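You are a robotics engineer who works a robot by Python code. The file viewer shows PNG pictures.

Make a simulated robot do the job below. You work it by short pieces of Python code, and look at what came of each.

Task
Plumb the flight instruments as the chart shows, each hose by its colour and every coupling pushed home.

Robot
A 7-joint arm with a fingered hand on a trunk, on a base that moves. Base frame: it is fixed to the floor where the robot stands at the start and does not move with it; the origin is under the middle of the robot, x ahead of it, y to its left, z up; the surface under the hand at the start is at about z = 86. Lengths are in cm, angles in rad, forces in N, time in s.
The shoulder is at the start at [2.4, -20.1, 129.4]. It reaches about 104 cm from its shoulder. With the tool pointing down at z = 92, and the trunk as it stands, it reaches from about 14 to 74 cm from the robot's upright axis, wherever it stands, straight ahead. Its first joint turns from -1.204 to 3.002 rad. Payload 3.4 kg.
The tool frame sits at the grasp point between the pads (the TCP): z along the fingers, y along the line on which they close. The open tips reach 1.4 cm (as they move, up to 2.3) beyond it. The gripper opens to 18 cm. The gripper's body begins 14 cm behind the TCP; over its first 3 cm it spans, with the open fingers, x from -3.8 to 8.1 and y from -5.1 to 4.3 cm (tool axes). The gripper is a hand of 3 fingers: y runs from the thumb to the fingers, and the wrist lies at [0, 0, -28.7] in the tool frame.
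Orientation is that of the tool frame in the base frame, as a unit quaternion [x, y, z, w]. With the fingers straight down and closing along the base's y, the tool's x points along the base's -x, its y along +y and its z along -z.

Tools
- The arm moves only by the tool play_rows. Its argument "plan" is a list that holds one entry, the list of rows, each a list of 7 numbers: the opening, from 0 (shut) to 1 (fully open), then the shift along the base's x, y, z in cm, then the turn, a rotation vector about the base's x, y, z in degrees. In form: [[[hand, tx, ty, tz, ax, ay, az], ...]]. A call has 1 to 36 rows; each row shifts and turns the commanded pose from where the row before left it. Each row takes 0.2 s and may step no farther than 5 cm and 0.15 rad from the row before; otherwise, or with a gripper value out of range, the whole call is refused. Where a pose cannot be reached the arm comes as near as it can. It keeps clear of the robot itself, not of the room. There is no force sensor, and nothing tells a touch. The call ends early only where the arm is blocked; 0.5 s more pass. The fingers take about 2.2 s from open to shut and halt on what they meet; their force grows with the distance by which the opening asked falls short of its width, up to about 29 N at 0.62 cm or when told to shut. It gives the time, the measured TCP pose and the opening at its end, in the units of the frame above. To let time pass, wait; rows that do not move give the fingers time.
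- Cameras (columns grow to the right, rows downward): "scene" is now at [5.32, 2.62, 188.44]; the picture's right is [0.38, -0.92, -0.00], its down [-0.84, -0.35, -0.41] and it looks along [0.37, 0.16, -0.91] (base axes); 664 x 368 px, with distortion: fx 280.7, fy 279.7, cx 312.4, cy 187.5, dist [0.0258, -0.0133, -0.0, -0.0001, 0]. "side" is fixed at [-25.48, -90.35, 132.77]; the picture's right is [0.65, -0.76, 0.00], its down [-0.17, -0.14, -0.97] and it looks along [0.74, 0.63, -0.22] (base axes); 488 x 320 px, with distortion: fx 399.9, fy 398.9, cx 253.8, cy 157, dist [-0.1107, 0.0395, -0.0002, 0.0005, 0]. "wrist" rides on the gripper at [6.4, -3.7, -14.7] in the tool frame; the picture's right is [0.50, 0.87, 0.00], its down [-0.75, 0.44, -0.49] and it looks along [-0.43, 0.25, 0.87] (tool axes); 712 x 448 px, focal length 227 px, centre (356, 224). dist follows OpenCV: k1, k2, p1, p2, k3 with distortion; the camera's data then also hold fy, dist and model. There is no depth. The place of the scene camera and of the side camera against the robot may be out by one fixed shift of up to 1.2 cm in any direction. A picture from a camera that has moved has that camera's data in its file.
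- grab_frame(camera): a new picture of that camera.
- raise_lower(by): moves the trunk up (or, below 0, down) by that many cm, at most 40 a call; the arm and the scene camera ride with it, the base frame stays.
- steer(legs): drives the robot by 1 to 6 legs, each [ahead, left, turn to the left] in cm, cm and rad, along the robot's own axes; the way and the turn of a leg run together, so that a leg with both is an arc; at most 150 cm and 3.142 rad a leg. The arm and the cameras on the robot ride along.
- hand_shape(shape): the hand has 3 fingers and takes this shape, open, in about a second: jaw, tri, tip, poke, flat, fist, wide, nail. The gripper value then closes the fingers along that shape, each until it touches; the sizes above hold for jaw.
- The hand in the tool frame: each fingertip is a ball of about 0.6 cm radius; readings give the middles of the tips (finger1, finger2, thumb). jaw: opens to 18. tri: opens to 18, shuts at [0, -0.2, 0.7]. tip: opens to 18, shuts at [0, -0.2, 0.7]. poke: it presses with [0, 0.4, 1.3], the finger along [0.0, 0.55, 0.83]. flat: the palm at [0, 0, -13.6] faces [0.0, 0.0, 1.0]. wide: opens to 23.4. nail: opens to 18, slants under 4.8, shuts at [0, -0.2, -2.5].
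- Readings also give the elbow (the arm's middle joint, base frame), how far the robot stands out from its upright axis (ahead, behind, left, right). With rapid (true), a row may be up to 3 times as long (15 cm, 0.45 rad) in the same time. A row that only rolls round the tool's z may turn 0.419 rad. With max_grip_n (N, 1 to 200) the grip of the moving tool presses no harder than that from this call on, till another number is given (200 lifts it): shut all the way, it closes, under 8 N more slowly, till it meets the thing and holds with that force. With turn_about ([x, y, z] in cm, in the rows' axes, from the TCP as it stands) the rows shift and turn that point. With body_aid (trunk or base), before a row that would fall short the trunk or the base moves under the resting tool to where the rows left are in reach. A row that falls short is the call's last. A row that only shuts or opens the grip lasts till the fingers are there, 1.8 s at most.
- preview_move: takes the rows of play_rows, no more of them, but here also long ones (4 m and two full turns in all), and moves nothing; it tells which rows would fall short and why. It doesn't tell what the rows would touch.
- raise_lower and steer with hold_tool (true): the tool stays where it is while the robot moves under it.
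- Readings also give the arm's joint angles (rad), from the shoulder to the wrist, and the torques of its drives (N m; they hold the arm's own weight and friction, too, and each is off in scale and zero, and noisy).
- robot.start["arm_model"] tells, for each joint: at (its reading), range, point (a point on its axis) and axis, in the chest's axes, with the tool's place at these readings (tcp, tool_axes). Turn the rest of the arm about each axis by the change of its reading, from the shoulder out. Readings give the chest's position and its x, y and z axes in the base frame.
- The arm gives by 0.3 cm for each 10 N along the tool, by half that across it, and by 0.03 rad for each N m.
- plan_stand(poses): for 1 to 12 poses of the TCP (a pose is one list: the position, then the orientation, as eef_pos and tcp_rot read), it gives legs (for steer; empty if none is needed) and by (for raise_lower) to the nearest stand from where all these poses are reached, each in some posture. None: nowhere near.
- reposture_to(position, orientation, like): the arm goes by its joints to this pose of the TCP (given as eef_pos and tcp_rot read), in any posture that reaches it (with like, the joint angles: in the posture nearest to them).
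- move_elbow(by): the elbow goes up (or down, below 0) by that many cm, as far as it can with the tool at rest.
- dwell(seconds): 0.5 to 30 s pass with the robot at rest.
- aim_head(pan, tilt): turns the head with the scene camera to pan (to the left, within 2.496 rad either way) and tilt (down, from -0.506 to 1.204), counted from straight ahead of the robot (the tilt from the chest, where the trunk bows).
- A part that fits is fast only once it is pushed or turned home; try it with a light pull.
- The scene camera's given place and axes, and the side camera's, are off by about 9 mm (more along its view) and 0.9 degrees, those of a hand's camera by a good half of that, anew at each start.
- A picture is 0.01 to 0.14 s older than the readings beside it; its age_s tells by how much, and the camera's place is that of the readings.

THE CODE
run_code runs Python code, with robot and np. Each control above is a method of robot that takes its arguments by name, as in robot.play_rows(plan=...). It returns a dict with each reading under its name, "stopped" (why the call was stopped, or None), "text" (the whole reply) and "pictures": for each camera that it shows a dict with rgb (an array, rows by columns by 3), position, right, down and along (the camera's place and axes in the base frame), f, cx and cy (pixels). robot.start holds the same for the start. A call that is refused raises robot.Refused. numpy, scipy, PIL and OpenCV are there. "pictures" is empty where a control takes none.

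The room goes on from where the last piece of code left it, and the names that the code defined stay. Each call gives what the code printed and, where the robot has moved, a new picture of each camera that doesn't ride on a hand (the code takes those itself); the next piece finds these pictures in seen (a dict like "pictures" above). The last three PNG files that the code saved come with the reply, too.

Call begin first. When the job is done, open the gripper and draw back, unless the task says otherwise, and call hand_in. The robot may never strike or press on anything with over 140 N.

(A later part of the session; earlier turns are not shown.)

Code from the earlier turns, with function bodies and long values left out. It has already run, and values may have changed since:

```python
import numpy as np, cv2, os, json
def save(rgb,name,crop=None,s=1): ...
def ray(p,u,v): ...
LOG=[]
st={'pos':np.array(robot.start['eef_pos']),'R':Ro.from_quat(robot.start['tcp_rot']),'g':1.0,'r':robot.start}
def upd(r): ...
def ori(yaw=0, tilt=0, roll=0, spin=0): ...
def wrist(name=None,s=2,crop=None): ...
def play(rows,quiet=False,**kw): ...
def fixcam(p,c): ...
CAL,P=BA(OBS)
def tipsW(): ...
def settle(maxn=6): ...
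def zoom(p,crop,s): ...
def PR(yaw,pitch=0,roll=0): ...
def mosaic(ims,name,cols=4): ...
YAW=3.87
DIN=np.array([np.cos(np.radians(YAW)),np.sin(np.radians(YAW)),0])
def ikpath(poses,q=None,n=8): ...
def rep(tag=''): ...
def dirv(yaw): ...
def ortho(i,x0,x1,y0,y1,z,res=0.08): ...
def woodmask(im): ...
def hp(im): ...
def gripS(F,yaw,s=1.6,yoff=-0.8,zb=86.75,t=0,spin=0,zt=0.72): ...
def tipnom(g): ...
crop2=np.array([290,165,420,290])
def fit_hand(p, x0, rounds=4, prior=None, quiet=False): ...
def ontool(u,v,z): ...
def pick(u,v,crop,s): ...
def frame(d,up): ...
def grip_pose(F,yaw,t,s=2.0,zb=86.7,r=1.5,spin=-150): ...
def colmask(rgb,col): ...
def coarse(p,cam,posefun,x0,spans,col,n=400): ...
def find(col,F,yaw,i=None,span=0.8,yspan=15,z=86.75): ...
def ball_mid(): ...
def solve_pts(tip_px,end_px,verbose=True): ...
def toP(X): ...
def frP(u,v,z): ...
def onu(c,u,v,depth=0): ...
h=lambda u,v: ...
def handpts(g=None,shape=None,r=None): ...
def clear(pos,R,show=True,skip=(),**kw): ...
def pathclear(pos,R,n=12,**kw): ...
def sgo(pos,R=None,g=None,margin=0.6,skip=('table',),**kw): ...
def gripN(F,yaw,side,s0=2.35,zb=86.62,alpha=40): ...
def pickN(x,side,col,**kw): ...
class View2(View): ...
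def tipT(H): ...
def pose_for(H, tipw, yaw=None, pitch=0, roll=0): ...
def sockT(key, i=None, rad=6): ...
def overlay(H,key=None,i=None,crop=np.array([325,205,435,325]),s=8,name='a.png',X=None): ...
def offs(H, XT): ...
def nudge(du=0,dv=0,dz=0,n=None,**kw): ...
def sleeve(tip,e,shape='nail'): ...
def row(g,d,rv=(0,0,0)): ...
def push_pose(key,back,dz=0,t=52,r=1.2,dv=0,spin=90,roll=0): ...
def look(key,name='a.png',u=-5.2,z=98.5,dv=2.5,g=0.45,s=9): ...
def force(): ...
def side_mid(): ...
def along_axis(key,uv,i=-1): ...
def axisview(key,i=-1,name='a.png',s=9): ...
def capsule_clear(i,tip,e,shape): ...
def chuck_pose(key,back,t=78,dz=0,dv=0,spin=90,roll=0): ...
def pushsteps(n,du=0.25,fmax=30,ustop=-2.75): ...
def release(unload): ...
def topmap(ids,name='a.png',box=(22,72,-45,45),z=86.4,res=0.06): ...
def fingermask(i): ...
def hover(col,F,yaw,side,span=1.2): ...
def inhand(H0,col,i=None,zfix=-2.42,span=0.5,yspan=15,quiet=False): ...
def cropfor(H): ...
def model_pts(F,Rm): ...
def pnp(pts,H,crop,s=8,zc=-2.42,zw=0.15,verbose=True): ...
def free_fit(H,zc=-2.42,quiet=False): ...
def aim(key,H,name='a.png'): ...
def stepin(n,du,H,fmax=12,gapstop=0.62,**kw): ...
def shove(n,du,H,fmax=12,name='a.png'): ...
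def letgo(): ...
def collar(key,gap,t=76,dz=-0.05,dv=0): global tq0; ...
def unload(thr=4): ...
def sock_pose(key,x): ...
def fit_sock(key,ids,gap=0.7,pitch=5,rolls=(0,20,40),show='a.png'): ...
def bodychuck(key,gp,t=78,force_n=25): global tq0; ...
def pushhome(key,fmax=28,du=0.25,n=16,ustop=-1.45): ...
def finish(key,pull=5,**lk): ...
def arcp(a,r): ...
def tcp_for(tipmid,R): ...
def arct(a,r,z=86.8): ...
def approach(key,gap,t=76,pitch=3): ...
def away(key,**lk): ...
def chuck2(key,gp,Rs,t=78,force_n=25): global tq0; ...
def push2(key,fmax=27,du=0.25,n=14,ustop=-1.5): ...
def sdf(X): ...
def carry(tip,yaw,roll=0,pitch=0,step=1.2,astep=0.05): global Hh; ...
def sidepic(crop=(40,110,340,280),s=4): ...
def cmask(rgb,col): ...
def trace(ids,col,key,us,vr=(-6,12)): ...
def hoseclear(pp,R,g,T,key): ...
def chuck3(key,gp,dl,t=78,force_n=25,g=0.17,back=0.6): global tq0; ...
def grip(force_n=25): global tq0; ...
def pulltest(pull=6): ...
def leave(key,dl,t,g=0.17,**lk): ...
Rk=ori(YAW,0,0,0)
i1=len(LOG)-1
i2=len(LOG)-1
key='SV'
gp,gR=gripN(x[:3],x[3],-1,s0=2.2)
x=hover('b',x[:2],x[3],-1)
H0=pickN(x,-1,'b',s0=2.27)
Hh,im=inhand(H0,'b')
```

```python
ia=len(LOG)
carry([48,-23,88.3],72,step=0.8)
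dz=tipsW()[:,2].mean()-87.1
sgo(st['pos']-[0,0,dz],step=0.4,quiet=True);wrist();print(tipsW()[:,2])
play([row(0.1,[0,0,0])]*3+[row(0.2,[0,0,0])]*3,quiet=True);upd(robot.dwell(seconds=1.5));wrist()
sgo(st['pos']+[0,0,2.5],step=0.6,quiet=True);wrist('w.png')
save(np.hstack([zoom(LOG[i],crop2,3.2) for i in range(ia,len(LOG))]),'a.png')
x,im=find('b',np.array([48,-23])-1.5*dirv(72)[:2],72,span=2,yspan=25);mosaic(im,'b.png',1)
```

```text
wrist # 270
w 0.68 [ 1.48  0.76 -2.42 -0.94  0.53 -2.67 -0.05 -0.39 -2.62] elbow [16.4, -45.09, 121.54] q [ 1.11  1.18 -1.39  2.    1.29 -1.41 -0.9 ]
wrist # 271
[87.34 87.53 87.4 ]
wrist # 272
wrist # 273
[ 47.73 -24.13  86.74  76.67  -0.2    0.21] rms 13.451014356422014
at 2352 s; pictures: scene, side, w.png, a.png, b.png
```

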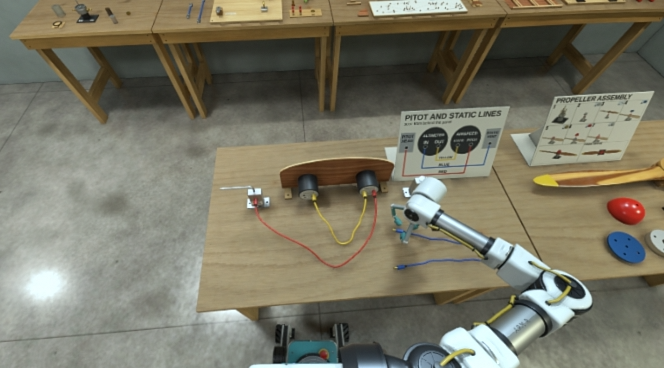

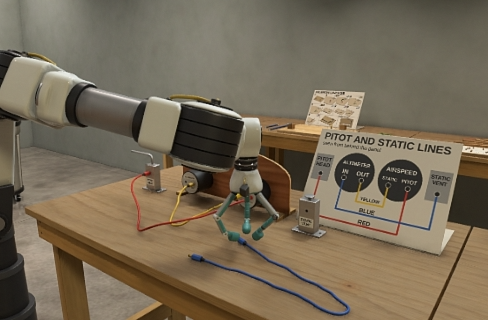

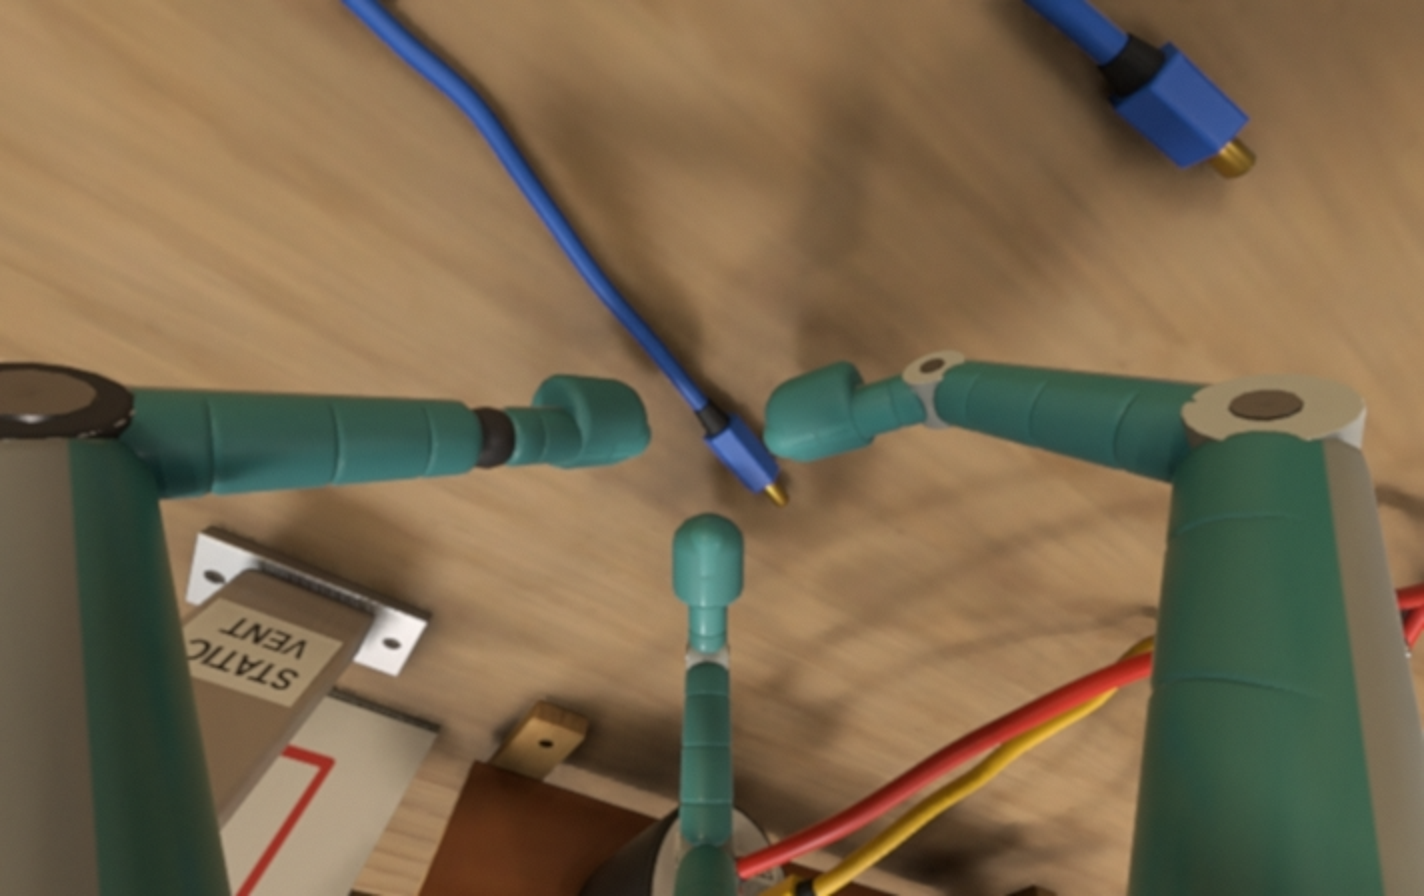

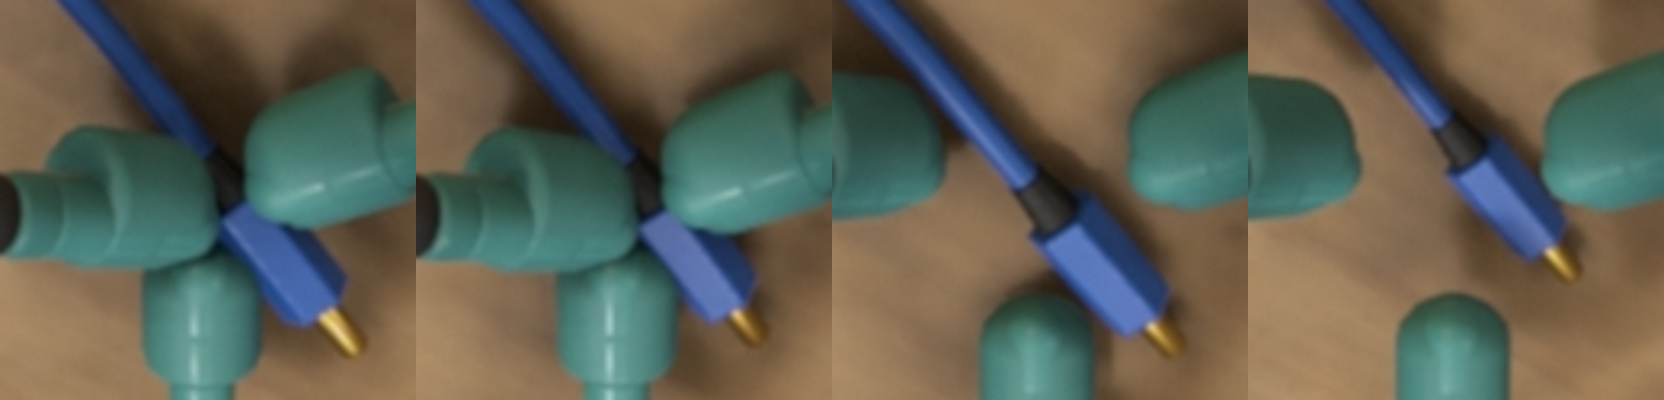

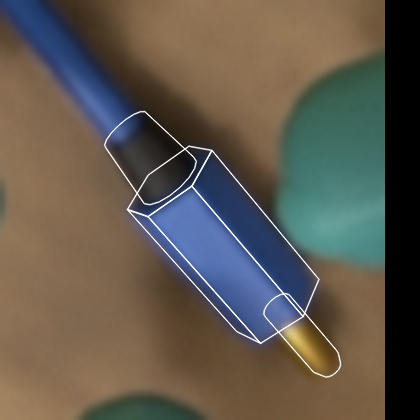

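```python
play([row(0.18,[0,0,0])]*2,max_grip_n=20,quiet=True)
x=hover('b',x[:2],x[3],-1);H0=pickN(x,-1,'b',s0=2.27);Hh,im=inhand(H0,'b');save(im,'b.png')
```

```text
t 2355.9 pos [ 47.45 -26.52  86.29] err [ 0.01 -0.05 -0.05] [0.34 0.13 0.21] w 3.28 q [ 1.1   1.18 -1.37  2.    1.3  -1.42 -0.87] settle 3
wrist # 274
[ 47.89 -24.1   86.75  76.9    0.39  -1.27] rms 12.98322721348423
down w 3.24 tips [ 1.99  1.1  -2.47 -1.87  1.14 -2.5  -0.05 -2.3  -2.46] z [86.77 86.79 86.77] pos [ 47.67 -26.42  84.3 ] tq [12.54  5.47  9.12  1.76 -0.74 -0.02 -0.05]
wrist # 275
shut w 1.65 tips [ 1.29  0.85 -2.41 -1.23  0.61 -2.6   0.03 -1.31 -2.55] z [86.59 86.77 86.72] pos [ 47.65 -26.49  84.17] tq [14.19  5.88  9.58  2.66 -0.79 -0.14 -0.05]
wrist # 276
lift w 1.62 tips [ 1.3   0.64 -2.48 -1.17  0.51 -2.51  0.03 -1.31 -2.55] z [89.47 89.49 89.53] pos [ 47.61 -26.36  86.98] tq [14.49  4.91 10.82  2.58 -0.82 -0.14  0.03]
wrist # 277
F [-0.76  2.29 -2.42] d [-0.42  0.91  0.  ] roll -2.3 tip [-1.39  3.65 -2.42] tips in plug frame [-2.36  1.18  0.11 -1.45 -1.11  0.05 -3.6  -0.79  0.1 ]
at 2374 s; pictures: scene, side, a.png, b.png
```

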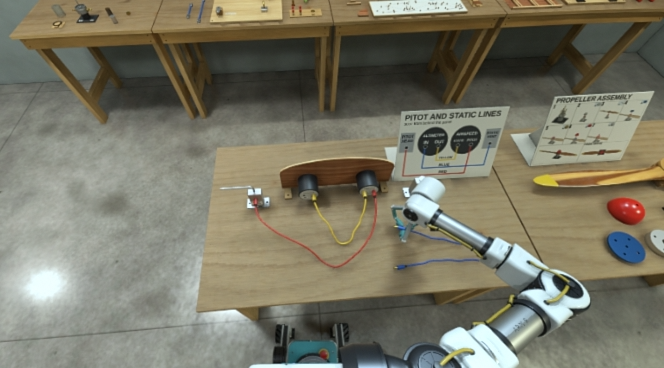

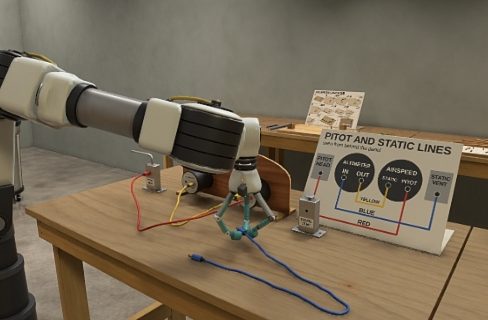

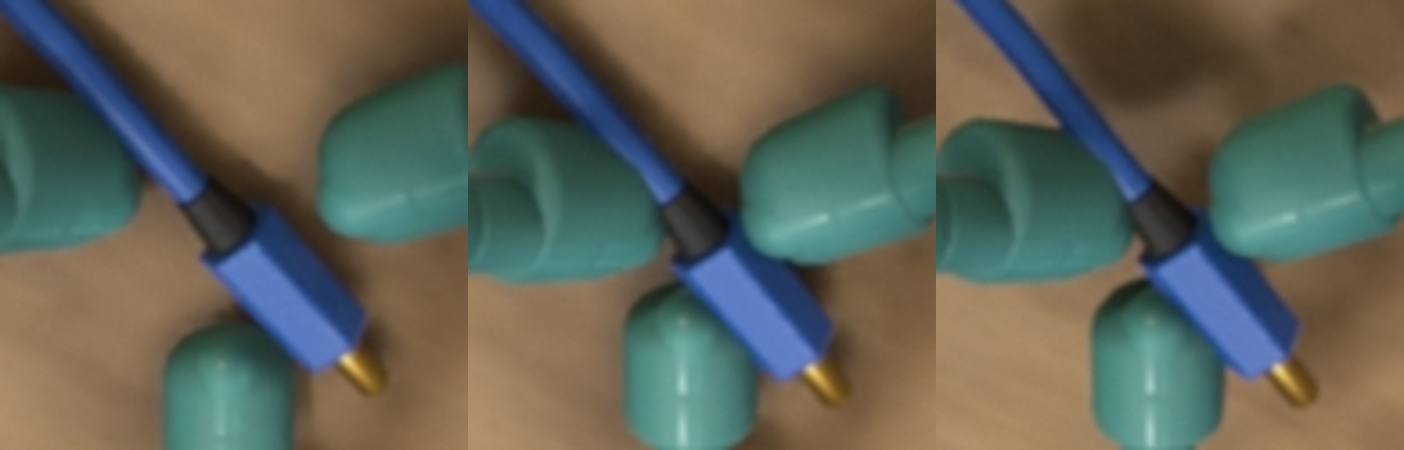

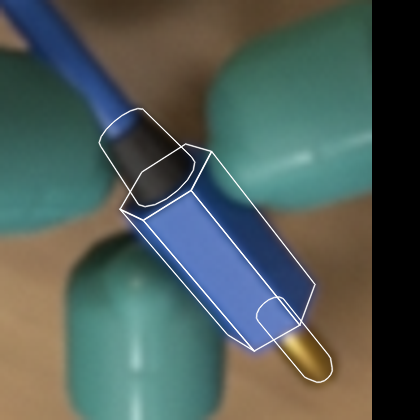

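```python
carry([55,-27,91.3],42,roll=8);carry(P[key]-5*DIN,YAW,roll=26)
save(LOG[-1]['rgb'],'w.png',s=2);sidepic((40,110,440,320),3.2)
H1=free_fit(Hh);print('pitch in hand',np.degrees(-H1[1][2,0]).round(1));overlay(H1,key,crop=cropfor(H1),name='a.png')
```

```text
wrist # 278
w 1.6 [ 1.3   0.64 -2.48 -1.1   0.52 -2.63  0.01 -1.25 -2.58] elbow [19.62, -43.08, 121.79] q [ 1.16  1.09 -1.29  1.71  1.49 -1.52 -0.58]
wrist # 279
w 1.59 [ 1.41  0.74 -2.5  -1.1   0.52 -2.63  0.01 -1.25 -2.58] elbow [18.96, -43.81, 122.11] q [ 1.15  1.11 -1.18  1.31  1.84 -1.48 -0.36]
F [-0.73  2.32 -2.47] d [-0.4   0.92 -0.04] up [ 0.11  0.01 -0.99] tip [-1.29  3.59 -2.52] rms 13.5
pitch in hand 2.0
at 2385 s; pictures: scene, side, w.png, s.png, a.png
```

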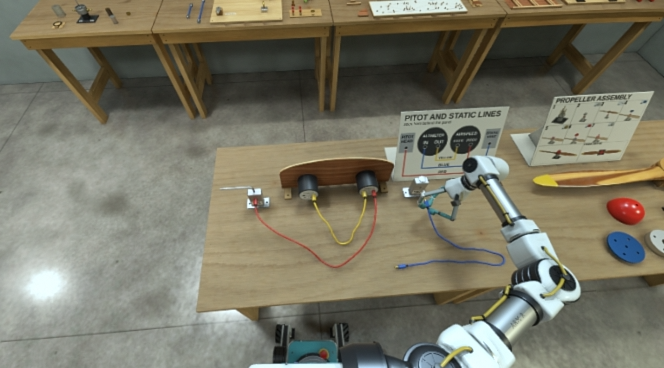

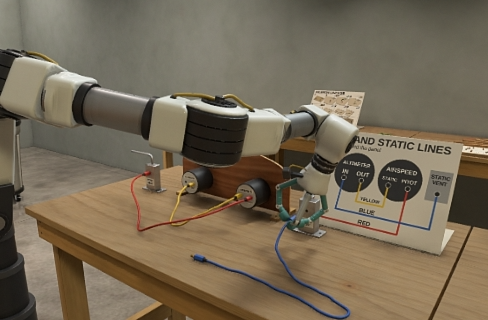

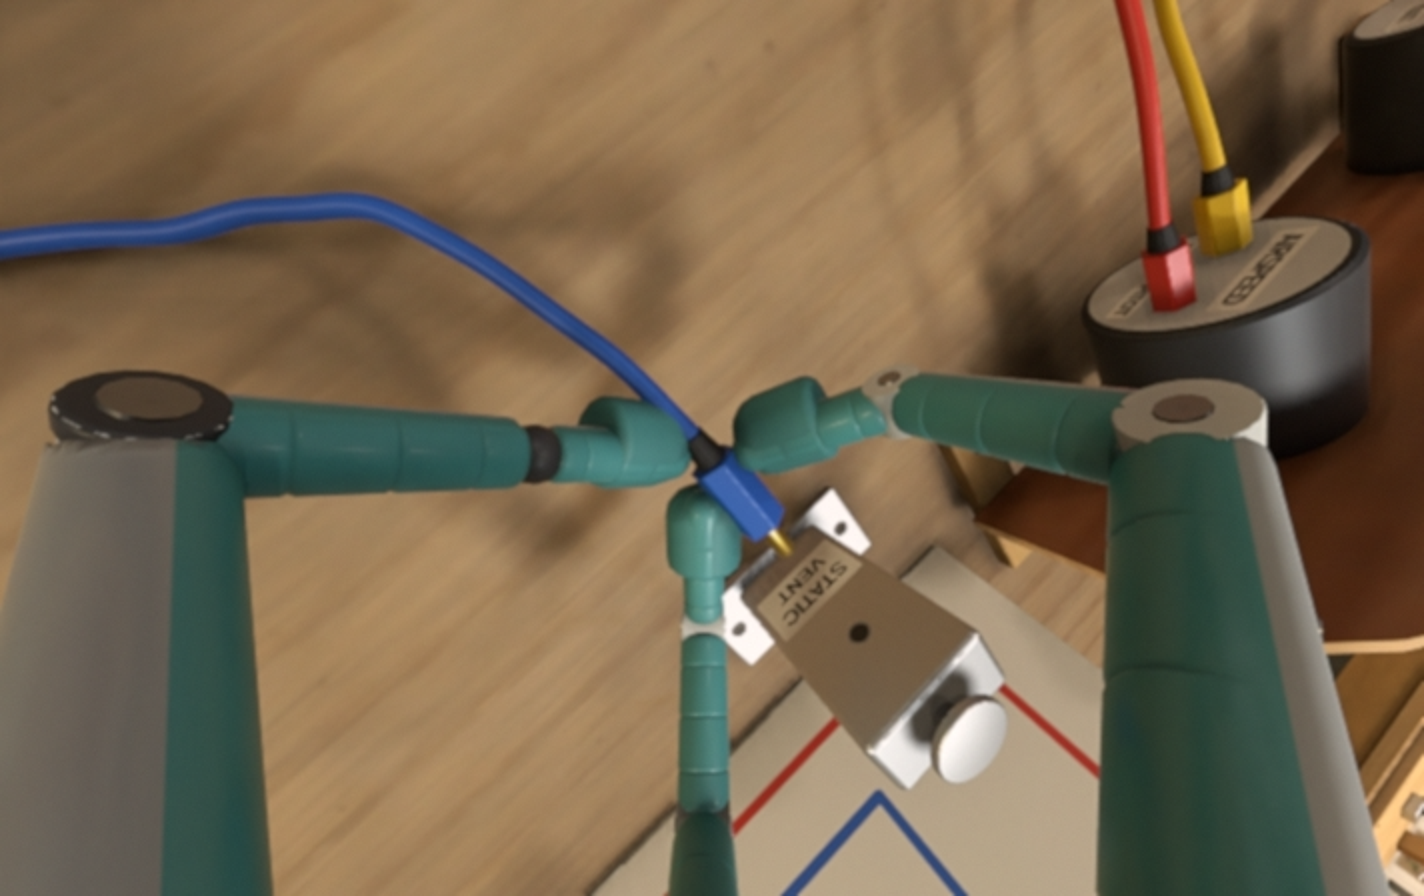

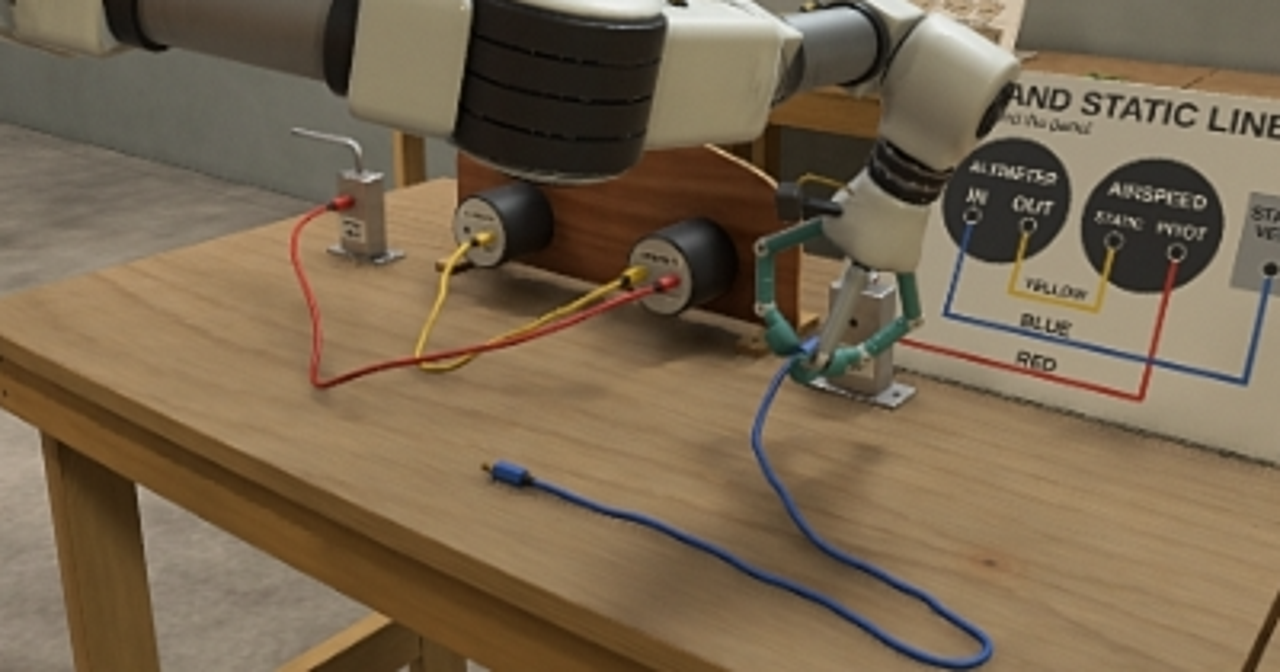

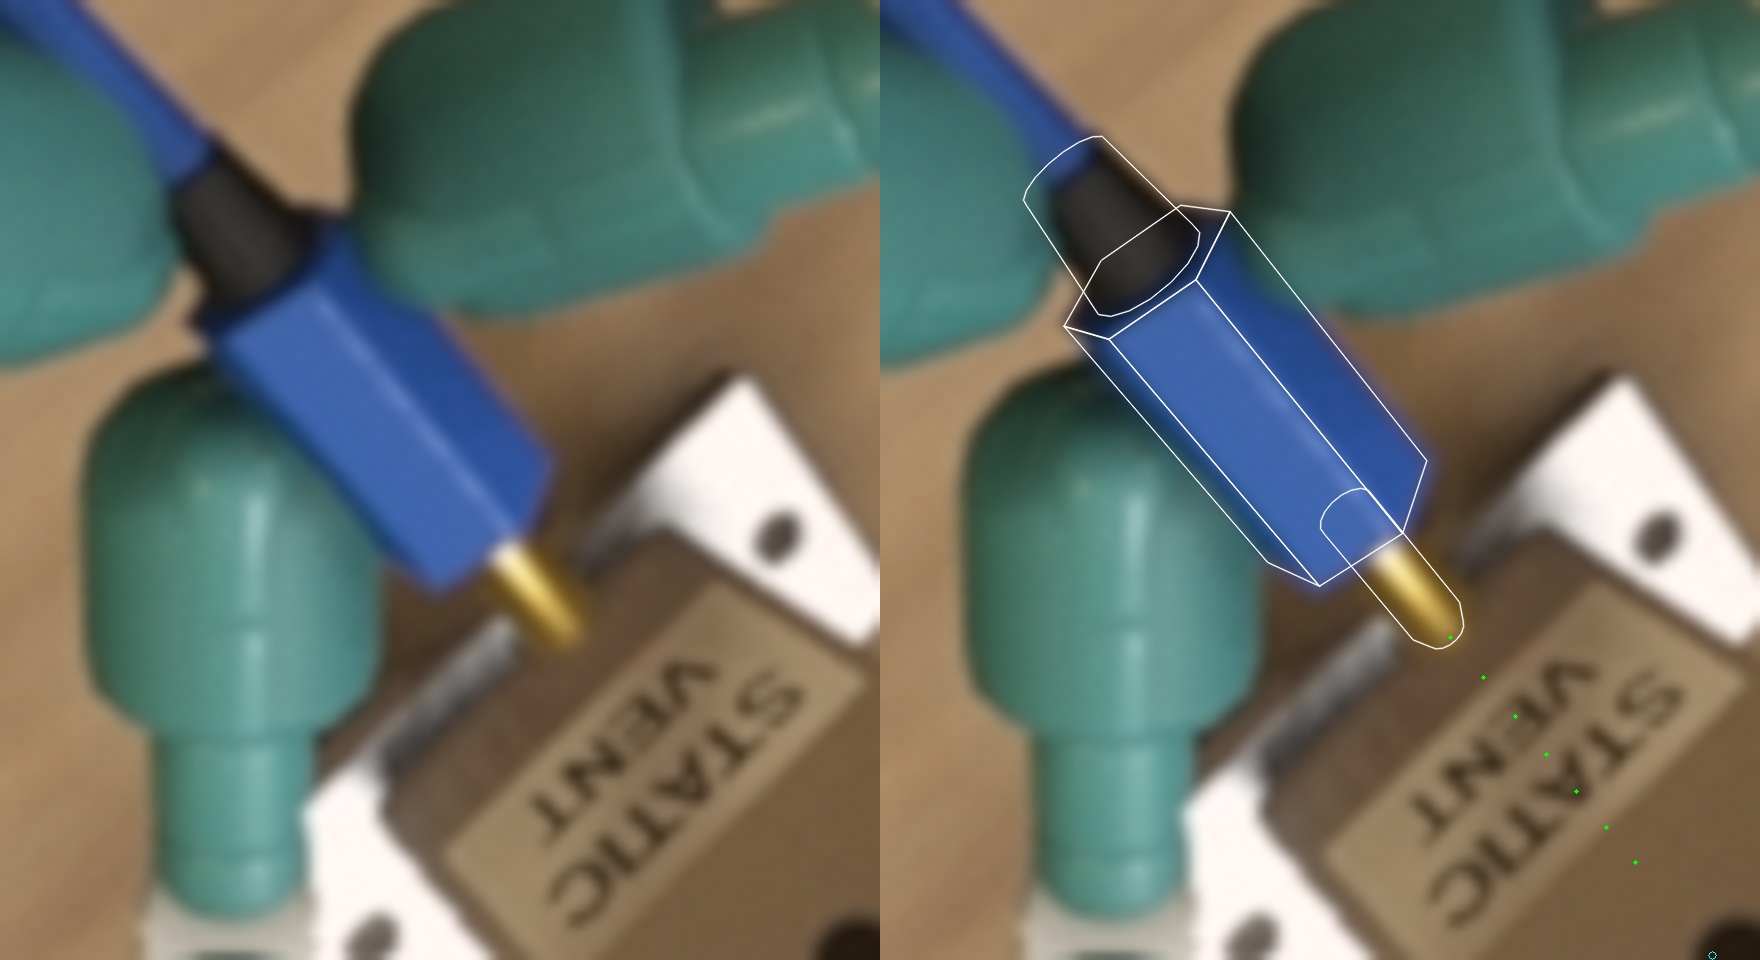

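```python
play([row(0.0,[0,0,0])]*2,quiet=True,max_grip_n=7);settle();wrist();H1=free_fit(H1)
pp,RR=pose_for(H1,P[key]+0.9*DIN,pitch=1,roll=28);clear(pp,RR,g=0.03);ikpath([('ins',pp,RR)])
pp,RR=pose_for(H1,P[key]-1.3*DIN,pitch=1,roll=28);sgo(pp,RR,step=0.8,astep=0.04,fix=1,margin=0.3)
Hh,o=aim(key,H1)
nudge(o[0]-0.5,o[1],o[2]);Hh,o=aim(key,Hh,name='b.png');rep()
```

```text
wrist # 280
F [-0.76  2.34 -2.74] d [-0.41  0.9  -0.15] up [ 0.35 -0.   -0.94] tip [-1.33  3.58 -2.95] rms 16.6
clear [(-0.23, 'SV', 'f20'), (1.56, 'chart', 'wrist'), (1.68, 'knob', 'f11'), (5.89, 'table', 'f20')]
ins [ 1.34  0.66 -1.22  0.52  1.73 -1.75 -0.69] err 0.0 elbow [ 31.98 -32.64 122.19] wrist [ 65.11 -47.51 115.87]
t 2393.5 pos [ 58.19 -34.55  90.86] err [0.16 0.08 0.12] [ 0.07 -0.05  0.35] w 1.28 q [ 1.26  0.84 -1.19  0.86  1.79 -1.71 -0.54] settle 2
wrist # 281
F [-0.73  2.36 -2.71] d [-0.41  0.9  -0.14] up [ 0.33  0.   -0.95] tip [-1.29  3.61 -2.9 ] rms 18.0
dot pred [401.44 294.52] seen [404.73 294.19   0.68]
hole-tip (u,v,z) [ 1.29  0.03 -0.11] plug dir (v,z) deg [1.3 0.5]
tips in plug frame [-2.25  1.17  0.34 -1.78 -1.01 -0.08 -3.33 -0.88  0.21] pitch in hand 7.9
wrist # 282
F [-0.74  2.39 -2.73] d [-0.4   0.9  -0.17] up [ 0.34 -0.02 -0.94] tip [-1.29  3.64 -2.96] rms 17.4
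dot pred [398.09 288.13] seen [399.04 285.49   0.66]
hole-tip (u,v,z) [ 0.41  0.04 -0.05] plug dir (v,z) deg [0.93 2.23]
tips in plug frame [-2.28  1.17  0.4  -1.82 -1.01 -0.05 -3.36 -0.88  0.3 ] pitch in hand 9.6
 w 1.28 tips [ 1.3   0.83 -2.37 -0.89  0.32 -2.68 -0.05 -1.02 -2.71] z [93.47 92.65 92.95] pos [ 58.78 -34.58  90.7 ] tq [22.13  4.28  7.49  2.79 -0.21 -0.32 -0.13]
at 2396 s; pictures: scene, side, a.png, b.png
```

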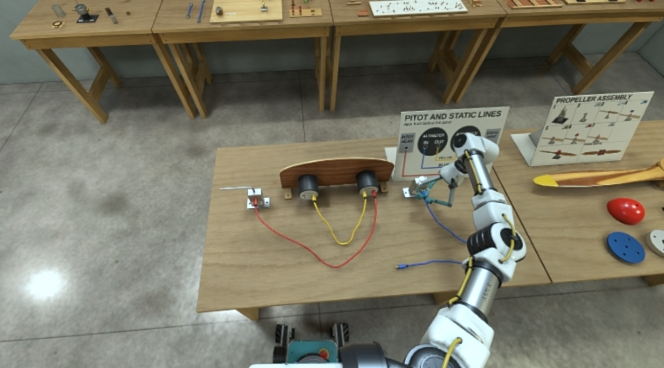

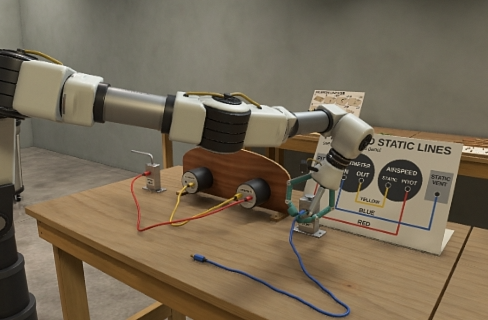

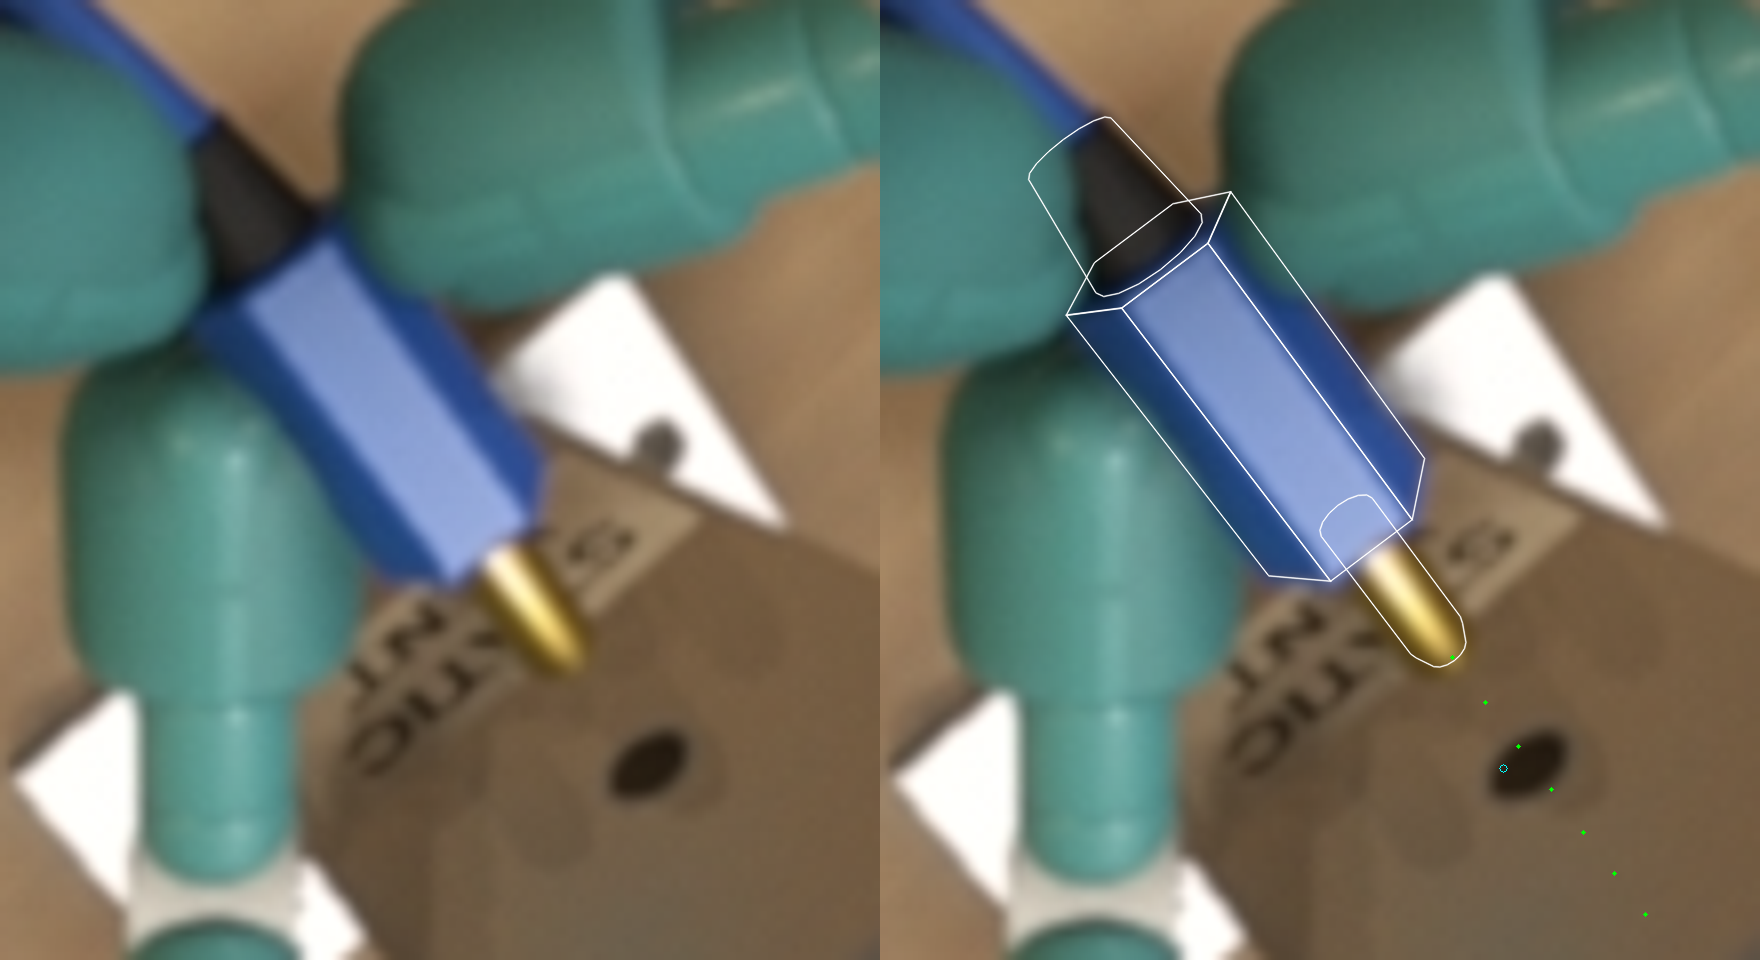

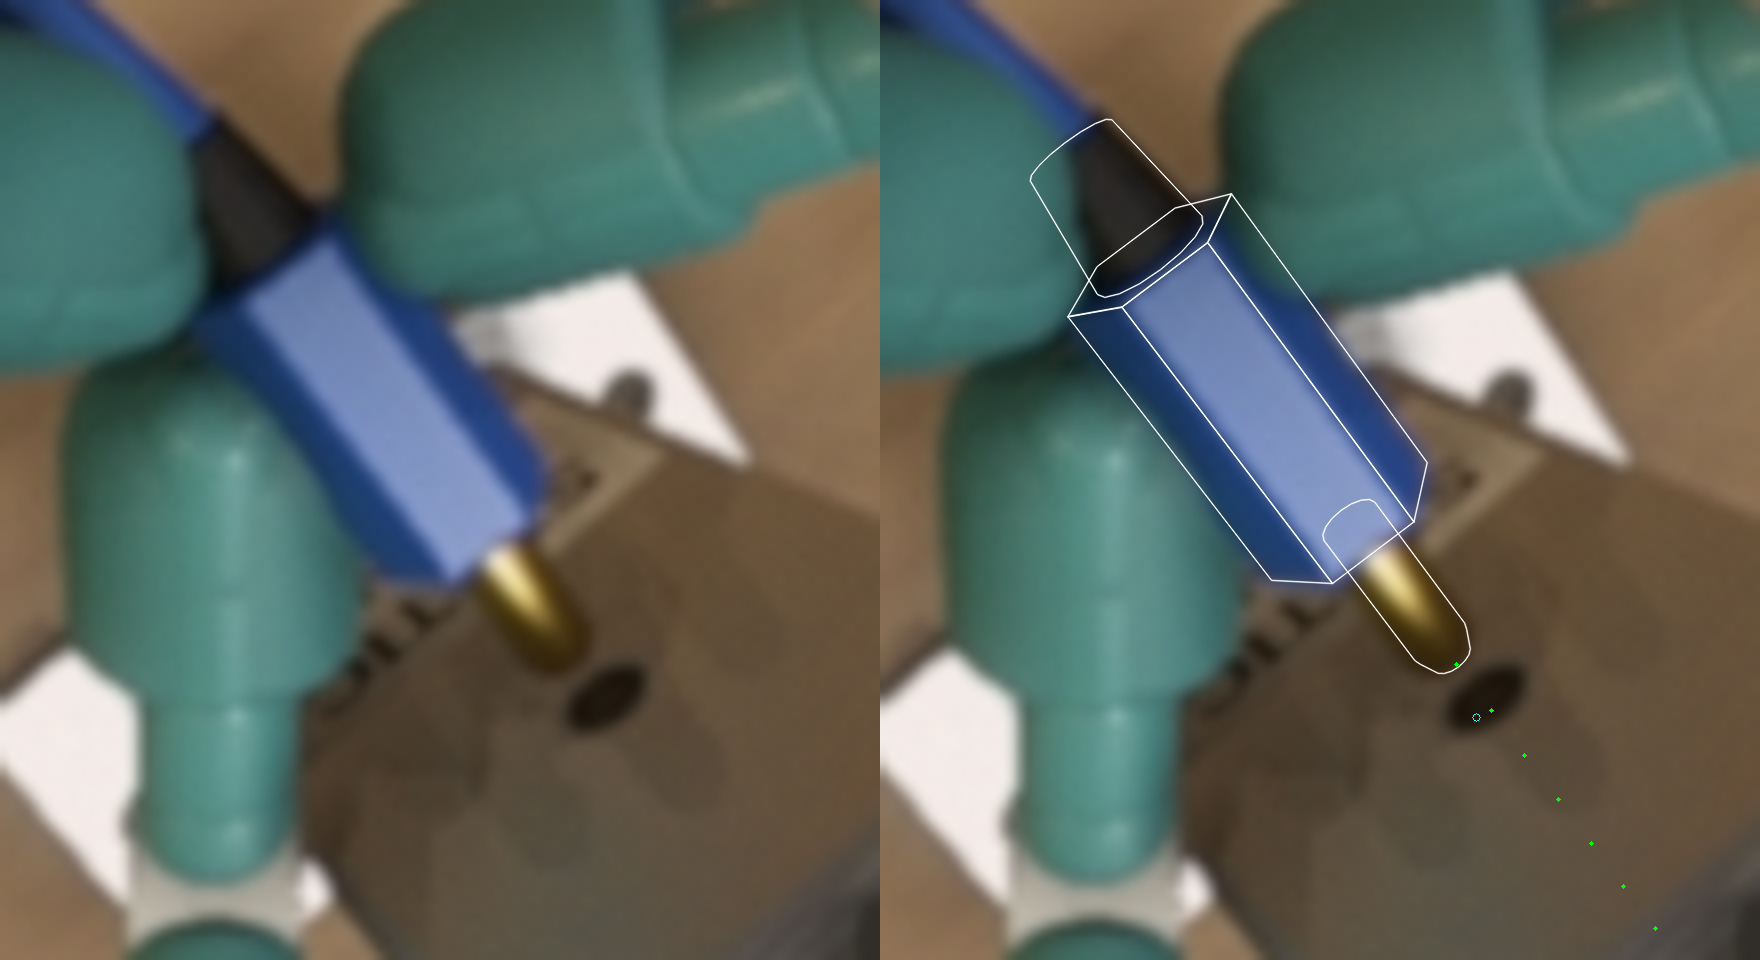

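```python
nudge(0.08,0.02,-0.03);tq0=np.array(st['r']['joint torques']);Hn=stepin(4,0.27,Hh,fmax=5);print(st['r']['joint angles'])
```

```text
wrist # 283
0 gap 1.7 shift [ 0.01 -0.02  0.04] F [-0.04  0.42 -0.73] w 1.26 [ 1.23  0.71 -2.44 -0.89  0.32 -2.68 -0.05 -1.02 -2.71]
wrist # 284
1 gap 1.37 shift [ 0.01 -0.05  0.13] F [0.26 0.48 0.32] w 1.25 [ 1.23  0.71 -2.44 -0.89  0.23 -2.71 -0.05 -1.02 -2.71]
wrist # 285
2 gap 1.24 shift [-0.06 -0.07  0.17] F [3.52 0.6  0.63] w 1.19 [ 1.23  0.71 -2.44 -0.94  0.07 -2.69 -0.05 -1.02 -2.71]
wrist # 286
3 gap 1.16 shift [-0.21 -0.03  0.18] F [ 7.2  -0.12  0.65] w 1.19 [ 1.37  0.57 -2.4  -0.74  0.03 -2.74 -0.05 -1.02 -2.71]
[1.3, 0.733, -1.19, 0.663, 1.747, -1.737, -0.625]
at 2411 s; pictures: scene, side, a.png
```

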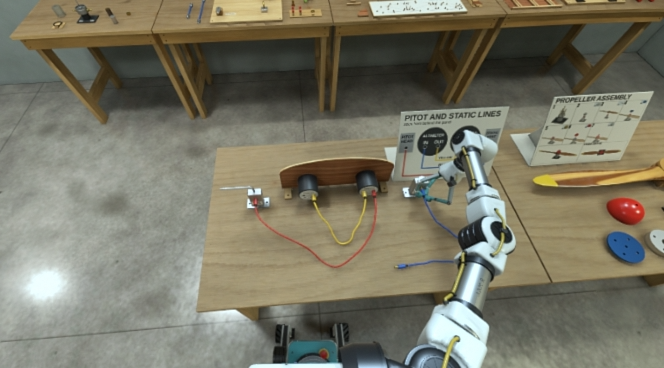

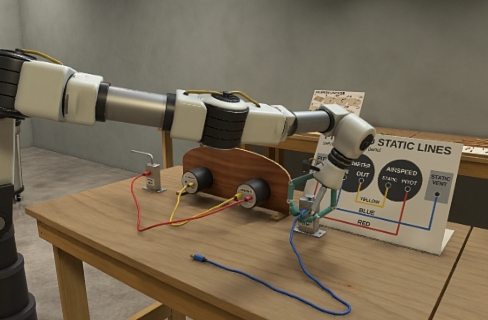

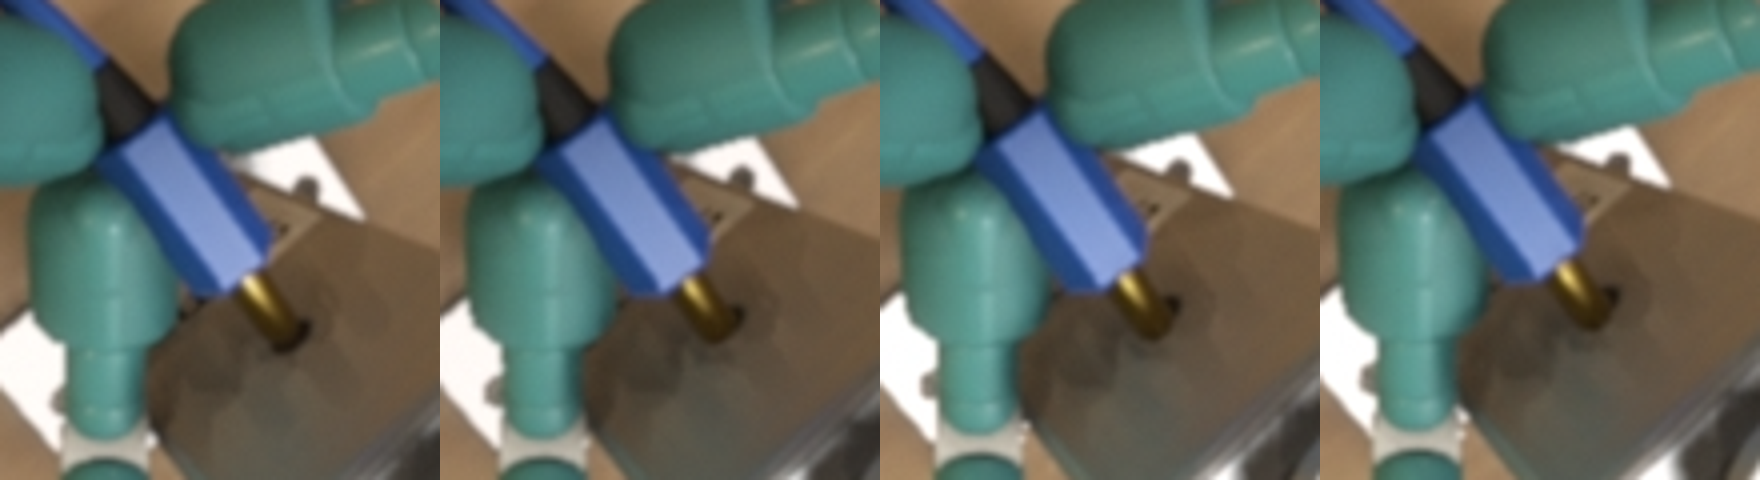

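```python
cr=np.array([360,245,420,305])
ims=[]
for i in (282,283,284,285,286):
    z=zoom(LOG[i],cr,6).astype(float);z=np.clip((z/150)**0.7*255,0,255).astype(np.uint8);ims.append(z)
mosaic(ims,'a.png',5)
overlay(Hn,key,crop=cropfor(Hh),name='b.png'); print(toP(tipsW()))
```

```text
[[ -3.52 -32.12  93.5 ]
 [ -3.06 -34.14  92.75]
 [ -4.3  -34.06  92.95]]
at 2411 s; pictures: a.png, b.png
```

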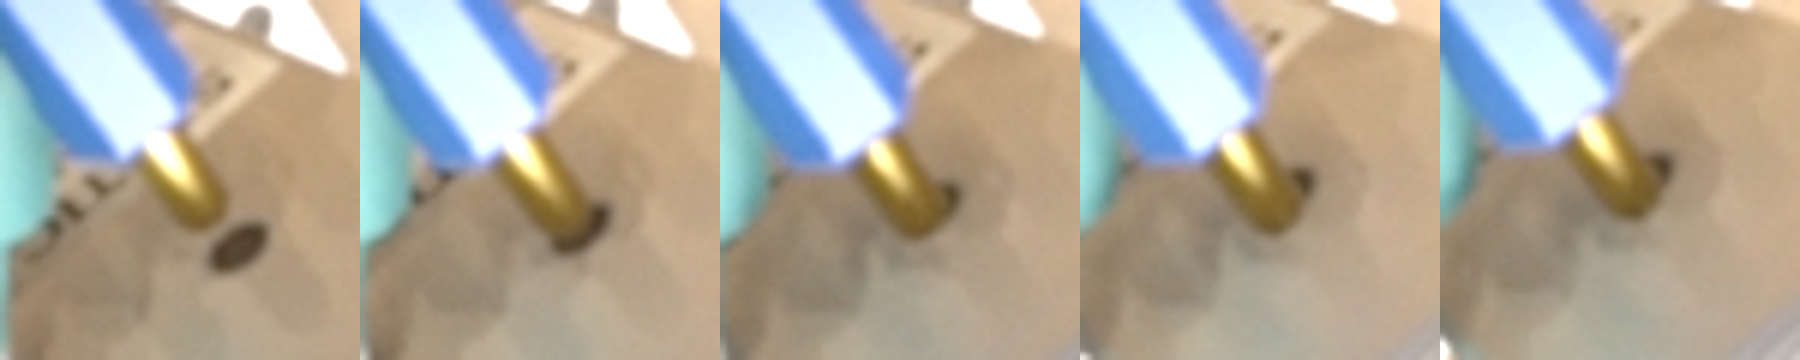

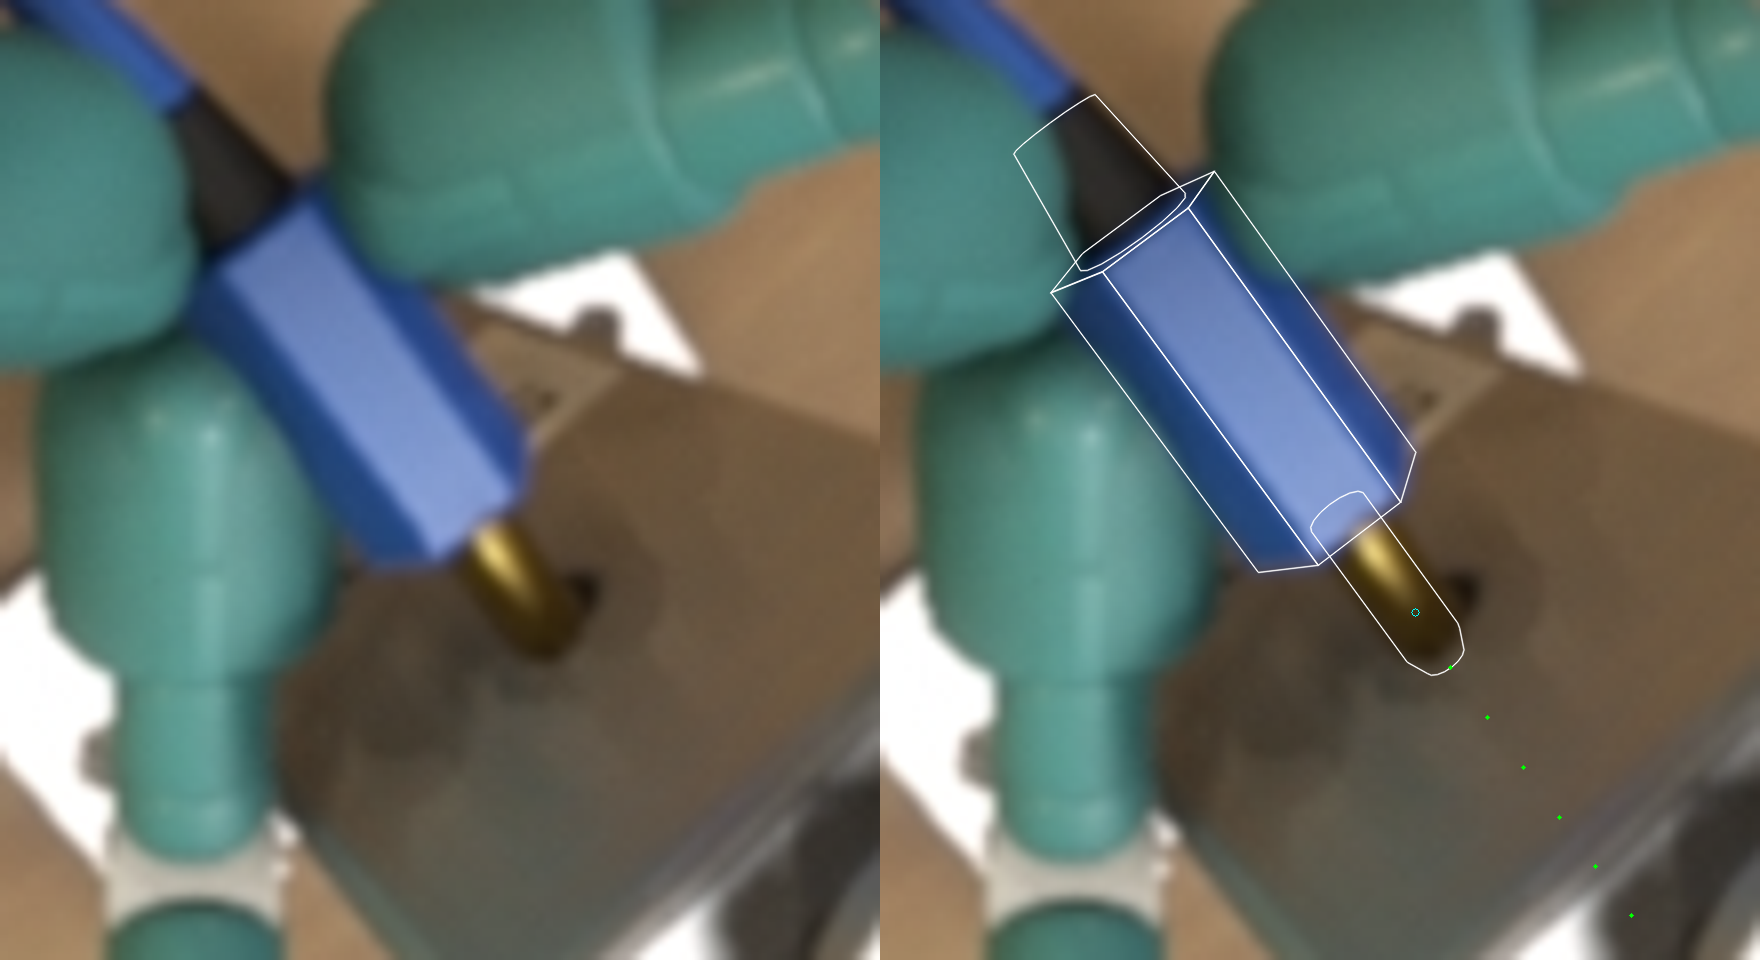

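```python
crop=cropfor(Hh); print(crop)
p=LOG[286];c=fixcam(p,CAL)
def pix(xz,yz): return crop[0]+(xz+.5)/8-.5,crop[1]+(yz+.5)/8-.5
def onplane(c,uv,u):
    o,d=ray(c,*uv);t=(u-toP(o)[0])/(d@DIN);return toP(o+d*t)
hole=onplane(c,pix(559,612),0);print('hole',hole,'nominal',toP(P[key]))
for uu in (-0.25,-0.15,-0.05): print(uu,onplane(c,pix(541,622),uu)-hole)
nudge(-0.5);nudge(-0.5);print(force());wrist()
for zc in (-2.42,-2.6,-2.8,-3.0):
    H2=free_fit(Hn,zc=zc)
H3=fit_hand(LOG[-1],H2)[0];print((H3[0]-1.9*H3[1][:,0]))
overlay(H3,key,crop=cropfor(H3),name='a.png');print(((np.array(st['r']['fingertips'])-H3[0])@H3[1]).ravel())
```

```text
[324 199 434 319]
hole [  0.   -32.97  93.26] nominal [  0.02 -33.07  93.01]
-0.25 [-0.25 -0.22  0.33]
-0.15 [-0.15 -0.19  0.17]
-0.05 [-0.05 -0.16  0.02]
[-0.07  0.04 -0.57]
wrist # 287
F [-0.73  2.23 -2.55] d [-0.44  0.9  -0.06] up [ 0.4   0.13 -0.91] tip [-1.34  3.47 -2.63] rms 17.7
F [-0.64  2.15 -2.69] d [-0.44  0.9  -0.04] up [ 0.4   0.16 -0.9 ] tip [-1.25  3.39 -2.74] rms 17.7
F [-0.58  2.1  -2.81] d [-0.44  0.9  -0.03] up [ 0.4   0.17 -0.9 ] tip [-1.2   3.33 -2.85] rms 18.0
F [-0.49  2.02 -2.96] d [-0.45  0.89 -0.  ] up [ 0.4  0.2 -0.9] tip [-1.11  3.25 -2.97] rms 18.2
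F [-0.49  2.02 -2.96] d [-0.45  0.89 -0.  ] up [ 0.4  0.2 -0.9] tip [-1.11  3.25 -2.97] rms 18.3
[ 0.36  0.32 -2.95]
[-1.96  1.16  0.01 -1.52 -0.91 -0.7  -2.85 -0.69 -0.61]
at 2416 s; pictures: scene, side, a.png
```

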